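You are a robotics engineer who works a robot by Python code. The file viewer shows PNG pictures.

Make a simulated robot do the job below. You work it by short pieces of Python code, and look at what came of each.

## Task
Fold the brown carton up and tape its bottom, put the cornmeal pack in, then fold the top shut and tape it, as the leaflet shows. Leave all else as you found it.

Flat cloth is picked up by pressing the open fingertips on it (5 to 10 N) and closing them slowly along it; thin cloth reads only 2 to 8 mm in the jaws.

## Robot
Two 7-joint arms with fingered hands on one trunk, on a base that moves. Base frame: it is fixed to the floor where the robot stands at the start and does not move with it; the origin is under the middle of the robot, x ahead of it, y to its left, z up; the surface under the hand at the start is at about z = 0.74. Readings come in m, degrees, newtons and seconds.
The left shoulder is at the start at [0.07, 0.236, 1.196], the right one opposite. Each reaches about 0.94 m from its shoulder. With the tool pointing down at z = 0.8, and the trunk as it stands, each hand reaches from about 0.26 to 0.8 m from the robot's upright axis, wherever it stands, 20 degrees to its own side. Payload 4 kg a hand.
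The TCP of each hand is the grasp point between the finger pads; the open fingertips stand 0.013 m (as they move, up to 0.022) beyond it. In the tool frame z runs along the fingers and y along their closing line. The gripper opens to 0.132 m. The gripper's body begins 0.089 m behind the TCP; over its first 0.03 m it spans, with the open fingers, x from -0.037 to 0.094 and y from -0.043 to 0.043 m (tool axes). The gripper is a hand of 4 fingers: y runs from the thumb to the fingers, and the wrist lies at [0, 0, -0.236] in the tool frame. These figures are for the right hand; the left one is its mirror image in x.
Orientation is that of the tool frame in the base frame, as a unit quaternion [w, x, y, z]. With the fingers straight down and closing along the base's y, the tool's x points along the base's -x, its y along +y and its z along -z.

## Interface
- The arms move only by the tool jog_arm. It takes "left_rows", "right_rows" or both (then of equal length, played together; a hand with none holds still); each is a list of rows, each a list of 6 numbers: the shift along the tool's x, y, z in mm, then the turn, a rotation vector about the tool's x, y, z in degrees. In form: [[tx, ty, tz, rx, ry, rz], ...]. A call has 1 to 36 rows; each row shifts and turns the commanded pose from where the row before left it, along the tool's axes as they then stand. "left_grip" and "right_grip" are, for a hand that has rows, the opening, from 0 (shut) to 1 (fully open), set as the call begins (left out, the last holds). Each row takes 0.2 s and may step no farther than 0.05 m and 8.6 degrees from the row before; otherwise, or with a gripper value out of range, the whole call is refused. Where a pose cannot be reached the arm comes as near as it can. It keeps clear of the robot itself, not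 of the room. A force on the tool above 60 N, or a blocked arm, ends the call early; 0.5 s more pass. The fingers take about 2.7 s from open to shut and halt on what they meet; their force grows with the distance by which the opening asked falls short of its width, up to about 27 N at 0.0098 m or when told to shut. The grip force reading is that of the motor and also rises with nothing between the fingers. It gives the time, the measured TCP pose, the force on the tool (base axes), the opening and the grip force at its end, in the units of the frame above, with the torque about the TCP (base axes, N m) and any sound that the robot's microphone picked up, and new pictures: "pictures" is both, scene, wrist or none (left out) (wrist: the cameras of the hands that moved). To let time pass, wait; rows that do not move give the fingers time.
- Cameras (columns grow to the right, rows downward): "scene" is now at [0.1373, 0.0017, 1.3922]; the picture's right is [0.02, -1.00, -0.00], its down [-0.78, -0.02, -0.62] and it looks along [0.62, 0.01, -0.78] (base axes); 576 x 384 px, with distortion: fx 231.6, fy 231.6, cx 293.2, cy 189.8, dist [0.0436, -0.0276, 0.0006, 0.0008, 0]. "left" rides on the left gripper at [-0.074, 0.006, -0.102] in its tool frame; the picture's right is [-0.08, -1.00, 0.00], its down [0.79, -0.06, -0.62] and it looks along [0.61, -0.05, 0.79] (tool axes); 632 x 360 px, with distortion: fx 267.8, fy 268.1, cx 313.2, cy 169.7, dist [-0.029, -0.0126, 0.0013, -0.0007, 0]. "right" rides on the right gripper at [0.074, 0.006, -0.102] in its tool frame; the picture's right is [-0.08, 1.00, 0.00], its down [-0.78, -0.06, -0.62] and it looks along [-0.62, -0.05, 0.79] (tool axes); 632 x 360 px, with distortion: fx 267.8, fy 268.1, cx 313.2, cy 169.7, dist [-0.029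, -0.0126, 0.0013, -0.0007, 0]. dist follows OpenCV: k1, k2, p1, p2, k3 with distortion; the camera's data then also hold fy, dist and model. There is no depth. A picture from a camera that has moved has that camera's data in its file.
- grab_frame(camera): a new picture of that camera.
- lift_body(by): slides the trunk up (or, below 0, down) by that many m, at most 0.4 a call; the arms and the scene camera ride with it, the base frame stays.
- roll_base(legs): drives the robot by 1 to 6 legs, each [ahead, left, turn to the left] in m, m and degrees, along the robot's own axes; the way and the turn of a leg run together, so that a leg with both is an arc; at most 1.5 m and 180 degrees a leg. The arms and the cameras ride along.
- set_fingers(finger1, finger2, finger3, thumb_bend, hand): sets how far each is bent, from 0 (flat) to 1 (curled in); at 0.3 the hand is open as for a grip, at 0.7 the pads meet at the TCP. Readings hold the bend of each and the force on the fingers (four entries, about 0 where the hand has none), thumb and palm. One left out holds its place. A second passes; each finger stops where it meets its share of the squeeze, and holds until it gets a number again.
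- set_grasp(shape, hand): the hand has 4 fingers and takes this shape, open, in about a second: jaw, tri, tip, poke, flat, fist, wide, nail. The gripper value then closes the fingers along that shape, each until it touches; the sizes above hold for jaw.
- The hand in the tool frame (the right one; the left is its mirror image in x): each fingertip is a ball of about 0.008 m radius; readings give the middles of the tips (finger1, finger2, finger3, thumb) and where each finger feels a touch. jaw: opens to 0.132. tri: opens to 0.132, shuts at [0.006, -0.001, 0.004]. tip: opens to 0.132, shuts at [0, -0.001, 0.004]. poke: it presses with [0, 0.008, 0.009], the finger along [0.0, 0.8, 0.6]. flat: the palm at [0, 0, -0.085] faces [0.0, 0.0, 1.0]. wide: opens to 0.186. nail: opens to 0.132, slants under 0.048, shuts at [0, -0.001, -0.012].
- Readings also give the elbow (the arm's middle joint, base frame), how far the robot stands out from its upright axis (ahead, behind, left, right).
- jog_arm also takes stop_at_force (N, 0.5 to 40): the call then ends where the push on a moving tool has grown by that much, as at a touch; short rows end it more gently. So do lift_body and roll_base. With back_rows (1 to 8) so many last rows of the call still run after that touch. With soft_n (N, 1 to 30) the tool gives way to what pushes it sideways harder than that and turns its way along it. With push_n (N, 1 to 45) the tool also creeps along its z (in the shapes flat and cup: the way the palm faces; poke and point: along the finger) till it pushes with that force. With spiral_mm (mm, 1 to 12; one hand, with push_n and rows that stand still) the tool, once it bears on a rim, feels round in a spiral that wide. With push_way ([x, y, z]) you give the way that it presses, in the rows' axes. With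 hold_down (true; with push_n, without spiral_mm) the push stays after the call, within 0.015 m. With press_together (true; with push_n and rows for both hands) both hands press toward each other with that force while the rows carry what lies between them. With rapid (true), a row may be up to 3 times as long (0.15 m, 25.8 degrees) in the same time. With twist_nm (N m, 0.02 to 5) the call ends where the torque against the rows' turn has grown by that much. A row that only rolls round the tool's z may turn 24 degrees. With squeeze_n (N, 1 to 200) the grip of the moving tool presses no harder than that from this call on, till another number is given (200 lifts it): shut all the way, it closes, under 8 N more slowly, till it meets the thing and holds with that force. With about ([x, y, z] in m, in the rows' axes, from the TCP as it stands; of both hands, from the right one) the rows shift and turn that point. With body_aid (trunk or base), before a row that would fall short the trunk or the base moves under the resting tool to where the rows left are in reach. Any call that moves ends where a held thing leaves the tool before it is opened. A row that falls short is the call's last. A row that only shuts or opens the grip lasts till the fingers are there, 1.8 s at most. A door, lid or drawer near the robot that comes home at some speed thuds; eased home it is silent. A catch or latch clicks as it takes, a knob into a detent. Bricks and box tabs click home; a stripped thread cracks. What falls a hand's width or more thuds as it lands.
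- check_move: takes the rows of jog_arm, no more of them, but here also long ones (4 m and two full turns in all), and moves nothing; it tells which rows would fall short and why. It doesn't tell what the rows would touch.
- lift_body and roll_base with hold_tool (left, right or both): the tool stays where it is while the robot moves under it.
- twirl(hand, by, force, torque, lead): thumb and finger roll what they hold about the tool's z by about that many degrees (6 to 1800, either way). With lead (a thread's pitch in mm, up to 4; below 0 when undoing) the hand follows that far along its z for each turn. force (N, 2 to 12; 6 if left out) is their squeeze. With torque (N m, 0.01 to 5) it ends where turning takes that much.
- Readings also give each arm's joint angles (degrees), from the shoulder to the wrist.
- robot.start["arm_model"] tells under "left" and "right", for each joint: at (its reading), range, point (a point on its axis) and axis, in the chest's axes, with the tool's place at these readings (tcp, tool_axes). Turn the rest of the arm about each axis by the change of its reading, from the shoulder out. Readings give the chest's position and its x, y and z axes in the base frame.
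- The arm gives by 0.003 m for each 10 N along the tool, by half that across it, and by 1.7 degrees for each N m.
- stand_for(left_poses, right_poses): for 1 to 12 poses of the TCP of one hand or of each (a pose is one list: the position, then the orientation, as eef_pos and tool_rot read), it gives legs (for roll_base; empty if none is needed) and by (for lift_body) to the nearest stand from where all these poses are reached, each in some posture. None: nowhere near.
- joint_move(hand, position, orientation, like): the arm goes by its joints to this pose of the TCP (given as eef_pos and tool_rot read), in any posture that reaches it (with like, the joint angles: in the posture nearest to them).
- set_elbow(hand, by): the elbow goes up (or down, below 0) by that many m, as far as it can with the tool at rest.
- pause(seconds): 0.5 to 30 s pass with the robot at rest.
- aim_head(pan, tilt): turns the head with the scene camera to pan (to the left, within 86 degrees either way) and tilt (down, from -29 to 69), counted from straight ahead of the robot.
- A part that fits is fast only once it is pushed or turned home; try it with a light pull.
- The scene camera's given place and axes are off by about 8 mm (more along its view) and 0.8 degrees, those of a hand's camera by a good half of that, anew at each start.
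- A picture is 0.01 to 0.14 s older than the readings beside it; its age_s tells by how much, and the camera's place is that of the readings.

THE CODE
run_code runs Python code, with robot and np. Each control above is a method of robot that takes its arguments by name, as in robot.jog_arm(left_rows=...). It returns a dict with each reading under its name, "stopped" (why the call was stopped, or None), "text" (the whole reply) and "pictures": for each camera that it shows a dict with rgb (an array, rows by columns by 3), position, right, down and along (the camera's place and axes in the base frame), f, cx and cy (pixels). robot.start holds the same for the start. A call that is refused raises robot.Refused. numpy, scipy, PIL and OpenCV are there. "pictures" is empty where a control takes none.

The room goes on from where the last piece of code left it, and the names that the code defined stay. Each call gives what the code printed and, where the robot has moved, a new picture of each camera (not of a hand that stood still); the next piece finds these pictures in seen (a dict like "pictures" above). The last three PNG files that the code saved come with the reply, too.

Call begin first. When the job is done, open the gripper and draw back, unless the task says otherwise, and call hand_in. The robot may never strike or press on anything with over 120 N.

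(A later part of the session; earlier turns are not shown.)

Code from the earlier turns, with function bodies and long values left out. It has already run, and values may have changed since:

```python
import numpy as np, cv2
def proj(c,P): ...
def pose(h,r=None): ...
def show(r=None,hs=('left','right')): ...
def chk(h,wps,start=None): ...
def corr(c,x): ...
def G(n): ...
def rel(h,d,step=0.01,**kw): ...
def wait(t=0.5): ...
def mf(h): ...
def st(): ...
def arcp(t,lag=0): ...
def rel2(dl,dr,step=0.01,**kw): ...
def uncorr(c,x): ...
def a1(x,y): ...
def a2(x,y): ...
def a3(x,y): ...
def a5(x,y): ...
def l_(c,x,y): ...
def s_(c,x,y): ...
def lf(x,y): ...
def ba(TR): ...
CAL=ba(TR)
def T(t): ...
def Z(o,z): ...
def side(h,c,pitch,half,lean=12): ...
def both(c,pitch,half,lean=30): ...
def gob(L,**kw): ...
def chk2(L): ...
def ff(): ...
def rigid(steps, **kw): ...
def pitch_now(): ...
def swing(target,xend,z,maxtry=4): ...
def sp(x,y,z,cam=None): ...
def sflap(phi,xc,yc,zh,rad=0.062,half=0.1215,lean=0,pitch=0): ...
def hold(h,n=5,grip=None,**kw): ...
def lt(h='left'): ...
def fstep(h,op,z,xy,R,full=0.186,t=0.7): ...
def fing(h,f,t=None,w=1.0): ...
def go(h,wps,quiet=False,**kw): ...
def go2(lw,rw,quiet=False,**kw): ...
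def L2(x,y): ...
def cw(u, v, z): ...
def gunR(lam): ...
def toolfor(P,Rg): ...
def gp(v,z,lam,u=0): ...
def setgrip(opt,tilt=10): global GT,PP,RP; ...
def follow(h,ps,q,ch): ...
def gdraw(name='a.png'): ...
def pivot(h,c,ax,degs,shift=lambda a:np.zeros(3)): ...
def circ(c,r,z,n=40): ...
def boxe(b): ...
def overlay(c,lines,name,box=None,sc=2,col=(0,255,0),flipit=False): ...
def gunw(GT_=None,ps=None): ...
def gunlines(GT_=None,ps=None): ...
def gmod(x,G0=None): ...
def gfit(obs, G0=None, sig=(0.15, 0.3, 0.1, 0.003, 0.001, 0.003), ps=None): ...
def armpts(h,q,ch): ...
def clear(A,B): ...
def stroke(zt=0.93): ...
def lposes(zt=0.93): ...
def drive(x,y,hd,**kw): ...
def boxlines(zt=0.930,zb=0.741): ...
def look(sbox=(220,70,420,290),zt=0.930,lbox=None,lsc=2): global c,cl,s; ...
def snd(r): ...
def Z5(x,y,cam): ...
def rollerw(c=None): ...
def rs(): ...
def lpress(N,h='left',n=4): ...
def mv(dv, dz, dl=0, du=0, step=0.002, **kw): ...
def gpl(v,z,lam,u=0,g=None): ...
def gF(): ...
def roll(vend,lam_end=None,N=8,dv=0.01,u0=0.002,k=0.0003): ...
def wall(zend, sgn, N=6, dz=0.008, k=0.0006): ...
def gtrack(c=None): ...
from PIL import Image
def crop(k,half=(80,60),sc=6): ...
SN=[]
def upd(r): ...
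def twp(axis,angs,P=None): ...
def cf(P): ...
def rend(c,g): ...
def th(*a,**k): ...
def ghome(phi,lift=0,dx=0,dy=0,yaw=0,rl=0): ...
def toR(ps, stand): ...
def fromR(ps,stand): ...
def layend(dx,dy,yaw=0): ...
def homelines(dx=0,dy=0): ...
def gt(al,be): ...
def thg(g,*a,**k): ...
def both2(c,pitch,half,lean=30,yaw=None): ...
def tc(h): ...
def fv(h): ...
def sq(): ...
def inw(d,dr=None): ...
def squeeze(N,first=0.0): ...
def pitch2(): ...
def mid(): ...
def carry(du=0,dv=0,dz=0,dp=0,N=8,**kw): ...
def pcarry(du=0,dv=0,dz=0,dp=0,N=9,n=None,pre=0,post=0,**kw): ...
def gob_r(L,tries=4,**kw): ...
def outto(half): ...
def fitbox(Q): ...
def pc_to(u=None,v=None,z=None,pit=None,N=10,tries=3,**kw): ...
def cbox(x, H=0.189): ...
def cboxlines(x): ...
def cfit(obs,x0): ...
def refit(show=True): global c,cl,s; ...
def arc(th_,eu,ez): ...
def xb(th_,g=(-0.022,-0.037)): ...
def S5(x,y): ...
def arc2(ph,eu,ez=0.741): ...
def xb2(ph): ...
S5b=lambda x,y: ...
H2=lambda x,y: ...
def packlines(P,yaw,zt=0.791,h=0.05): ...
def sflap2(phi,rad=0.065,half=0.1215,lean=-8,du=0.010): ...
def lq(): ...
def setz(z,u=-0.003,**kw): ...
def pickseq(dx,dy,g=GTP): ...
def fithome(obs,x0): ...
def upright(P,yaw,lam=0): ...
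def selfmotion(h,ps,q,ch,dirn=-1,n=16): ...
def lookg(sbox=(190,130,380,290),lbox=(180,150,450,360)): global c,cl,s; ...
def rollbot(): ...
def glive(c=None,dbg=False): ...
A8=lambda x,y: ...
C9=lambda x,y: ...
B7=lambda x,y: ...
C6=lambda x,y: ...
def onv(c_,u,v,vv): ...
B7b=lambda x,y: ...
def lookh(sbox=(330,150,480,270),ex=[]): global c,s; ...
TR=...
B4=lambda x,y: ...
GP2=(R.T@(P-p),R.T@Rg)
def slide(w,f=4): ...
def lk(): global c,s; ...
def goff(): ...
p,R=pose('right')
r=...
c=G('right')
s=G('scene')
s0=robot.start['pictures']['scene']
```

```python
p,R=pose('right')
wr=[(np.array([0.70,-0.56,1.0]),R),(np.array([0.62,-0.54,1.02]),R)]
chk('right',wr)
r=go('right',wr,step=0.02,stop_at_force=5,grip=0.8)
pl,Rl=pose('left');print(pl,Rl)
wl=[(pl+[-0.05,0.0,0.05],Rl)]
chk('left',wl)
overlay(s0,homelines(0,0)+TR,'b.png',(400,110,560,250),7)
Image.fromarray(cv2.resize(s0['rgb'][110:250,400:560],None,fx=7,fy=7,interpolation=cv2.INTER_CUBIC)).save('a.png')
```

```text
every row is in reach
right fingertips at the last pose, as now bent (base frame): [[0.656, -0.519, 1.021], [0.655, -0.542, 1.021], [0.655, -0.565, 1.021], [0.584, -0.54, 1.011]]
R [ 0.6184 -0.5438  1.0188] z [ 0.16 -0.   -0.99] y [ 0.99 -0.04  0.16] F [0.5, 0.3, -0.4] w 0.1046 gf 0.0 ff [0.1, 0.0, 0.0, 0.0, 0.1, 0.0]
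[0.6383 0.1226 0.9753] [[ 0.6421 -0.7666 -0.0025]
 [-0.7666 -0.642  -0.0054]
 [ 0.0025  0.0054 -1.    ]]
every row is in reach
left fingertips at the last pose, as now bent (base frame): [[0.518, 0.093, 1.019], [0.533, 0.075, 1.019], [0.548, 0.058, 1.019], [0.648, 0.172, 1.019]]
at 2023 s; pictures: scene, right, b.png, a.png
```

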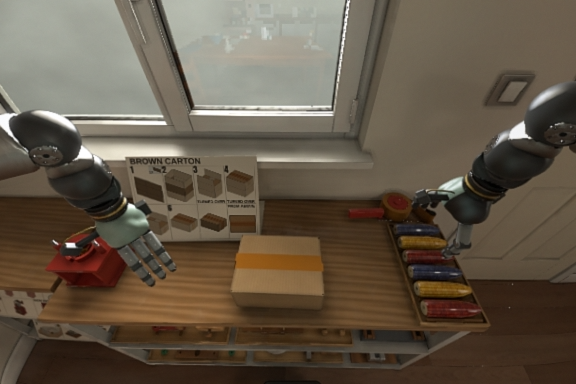

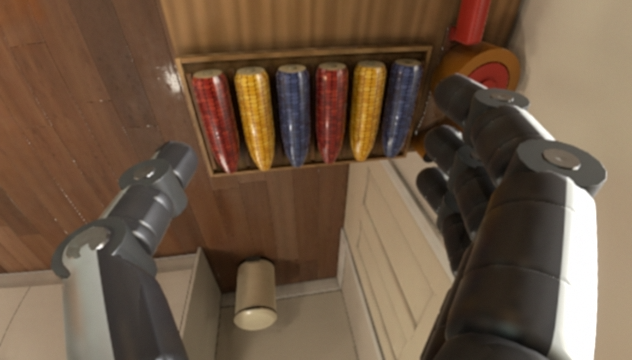

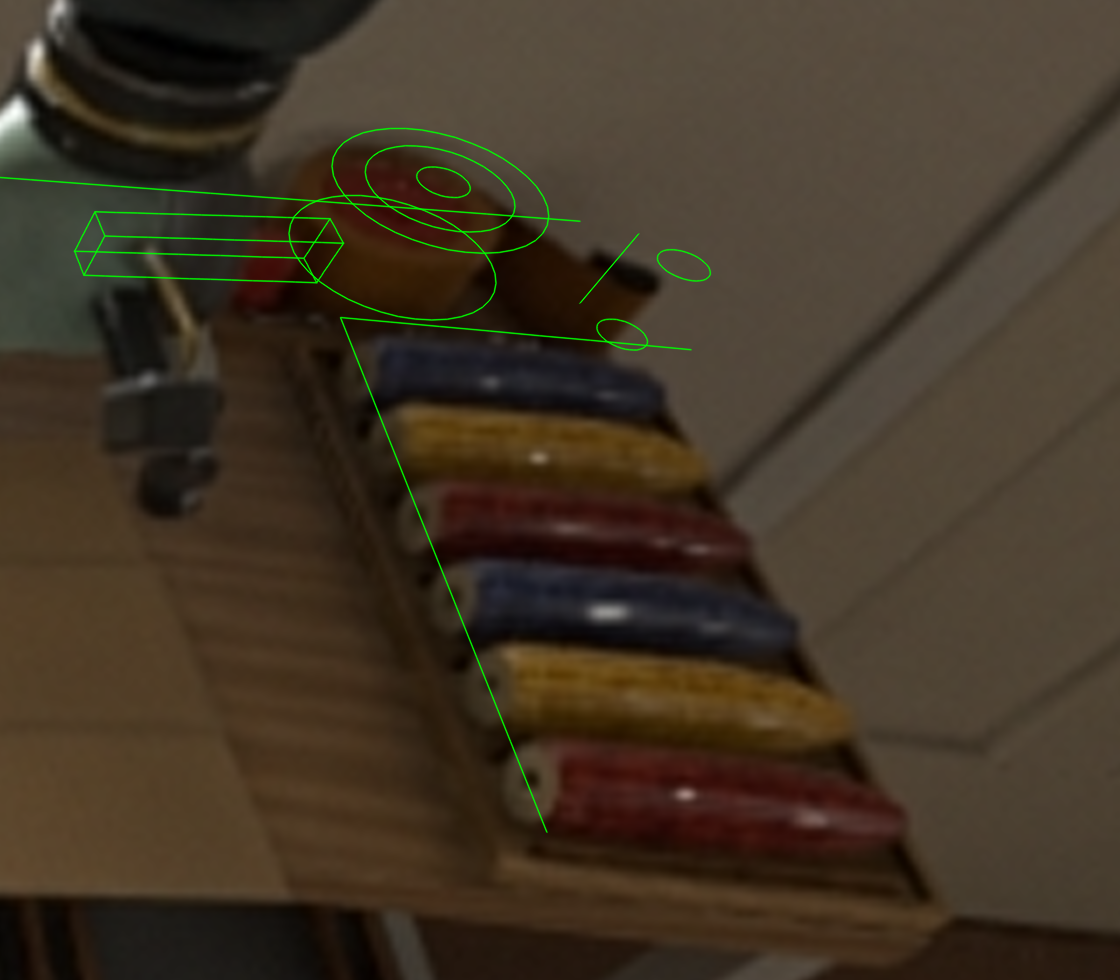

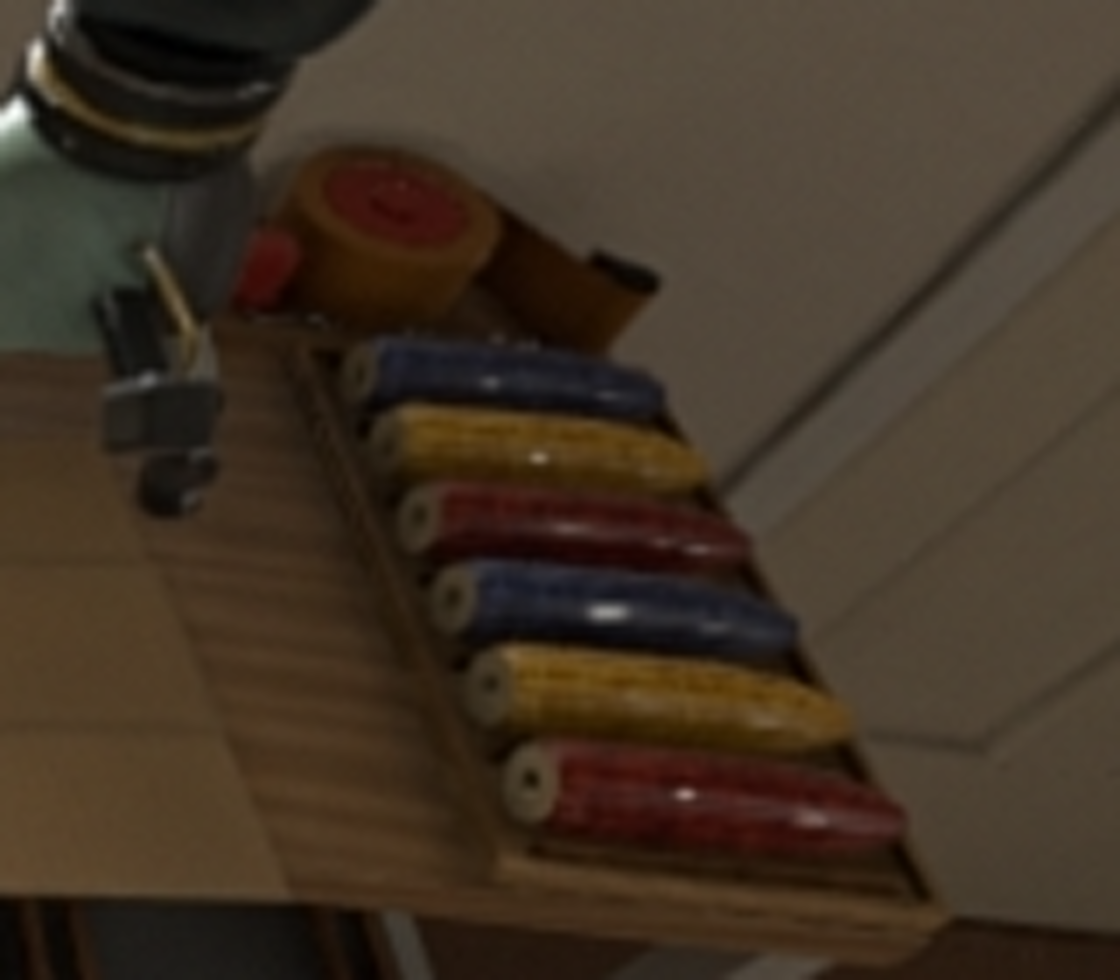

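```python
r=go('left',wl,step=0.02,stop_at_force=5)
n0=len(SN);r=upd(robot.pause(seconds=8));print(SN[n0:])
s=G('scene');s0c=corr(s0,CAL['scene'])
# warp both pictures to a top view of the shelf plane
def top(c,z=0.741):
    xs=np.arange(1.05,0.45,-0.001);ys=np.arange(0.55,-0.85,-0.001)
    X,Y=np.meshgrid(xs,ys,indexing='ij');Pp=np.stack([X,Y,np.full_like(X,z)],-1).reshape(-1,3)
    uv=proj(c,Pp).reshape(len(xs),len(ys),2).astype(np.float32)
    return cv2.remap(c['rgb'],uv[...,0],uv[...,1],cv2.INTER_CUBIC)
a,b=top(s0c),top(s)
im=np.clip(np.vstack([a,b]).astype(float)*1.4,0,255).astype(np.uint8)
for k in range(0,1400,100): cv2.line(im,(k,0),(k,im.shape[0]),(0,255,0),1)
for k in range(0,1200,100): cv2.line(im,(0,k),(1400,k),(0,255,0),1)
Image.fromarray(im).save('a.png')
Image.fromarray(cv2.resize(s['rgb'][140:330,110:350],None,fx=5,fy=5,interpolation=cv2.INTER_CUBIC)).save('b.png')
```

```text
L [0.5901 0.1214 1.0234] z [-0. -0. -1.] y [-0.77 -0.64  0.  ] F [0.0, 0.4, 0.7] w 0.1362 gf 0.0 ff [0.1, 0.0, 0.1, 0.0, 0.0, 0.0]
[]
at 2034 s; pictures: scene, left, a.png, b.png
```

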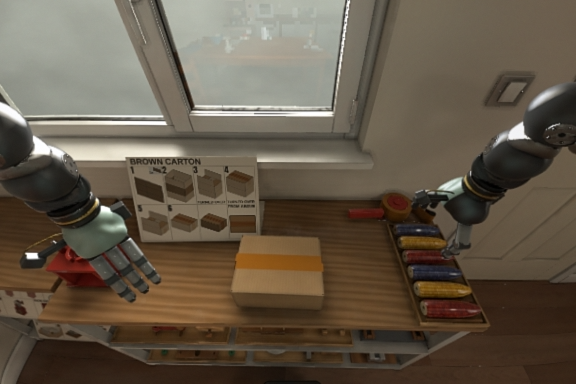

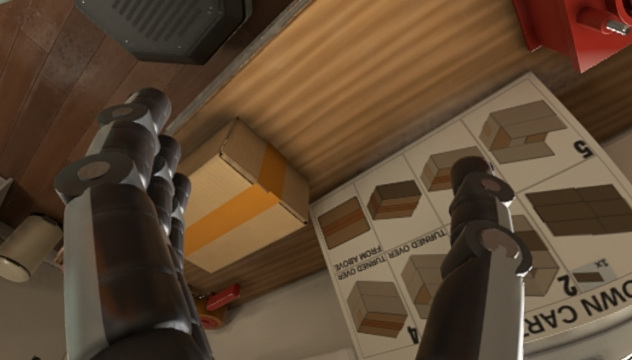

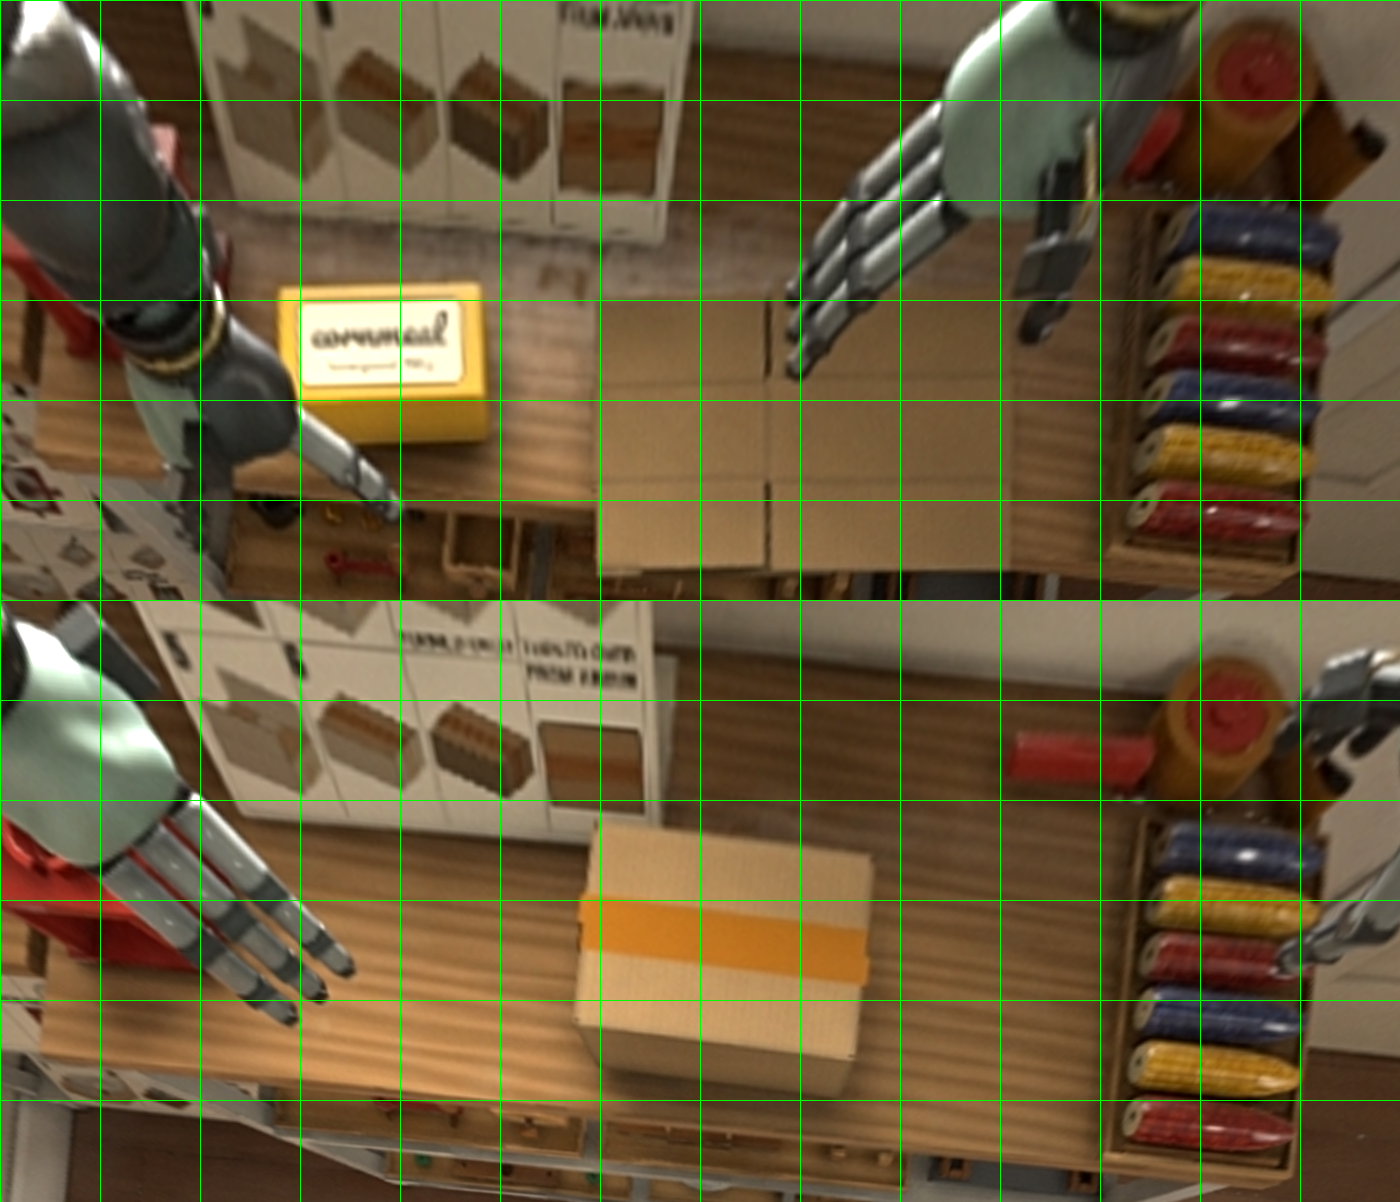

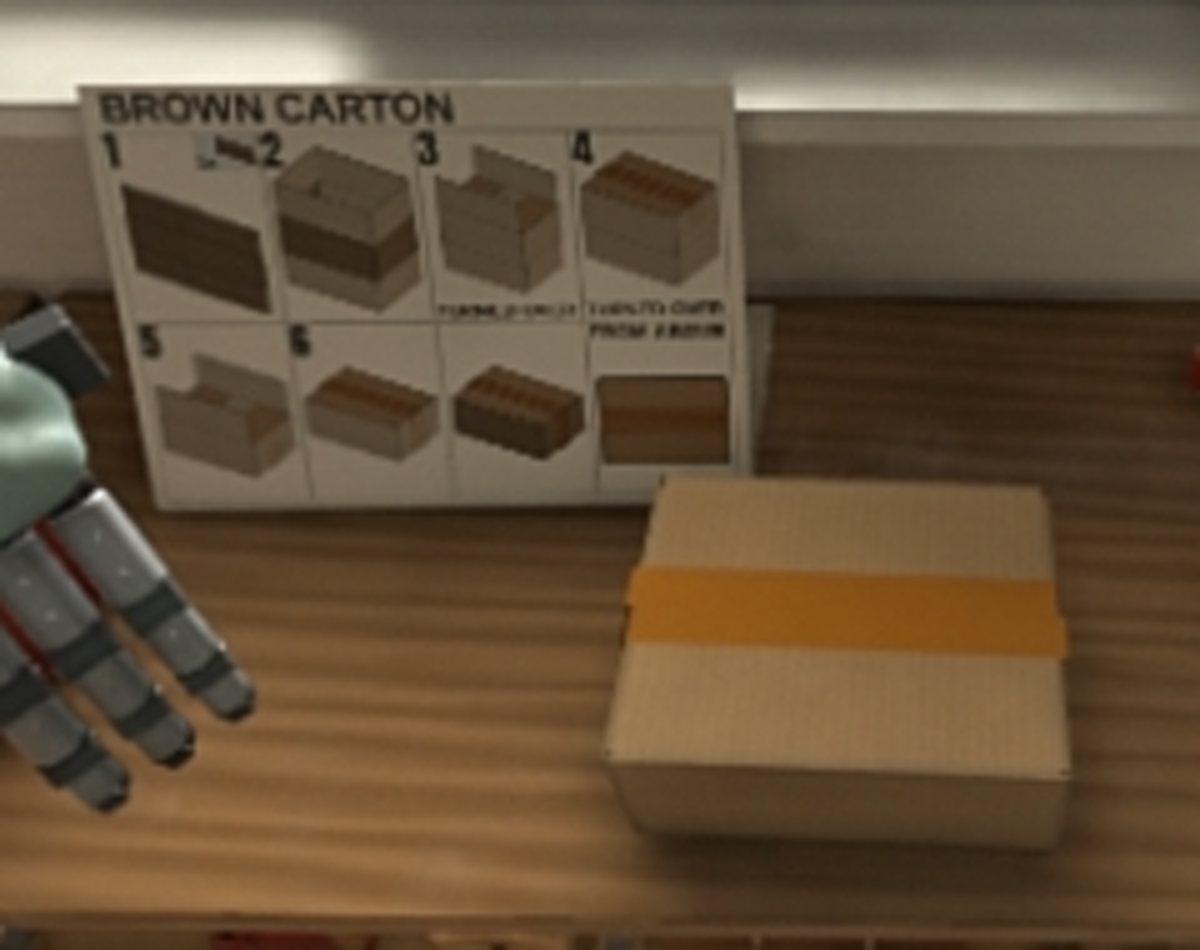

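Request:
hand_in()

```text
Handed in.
```

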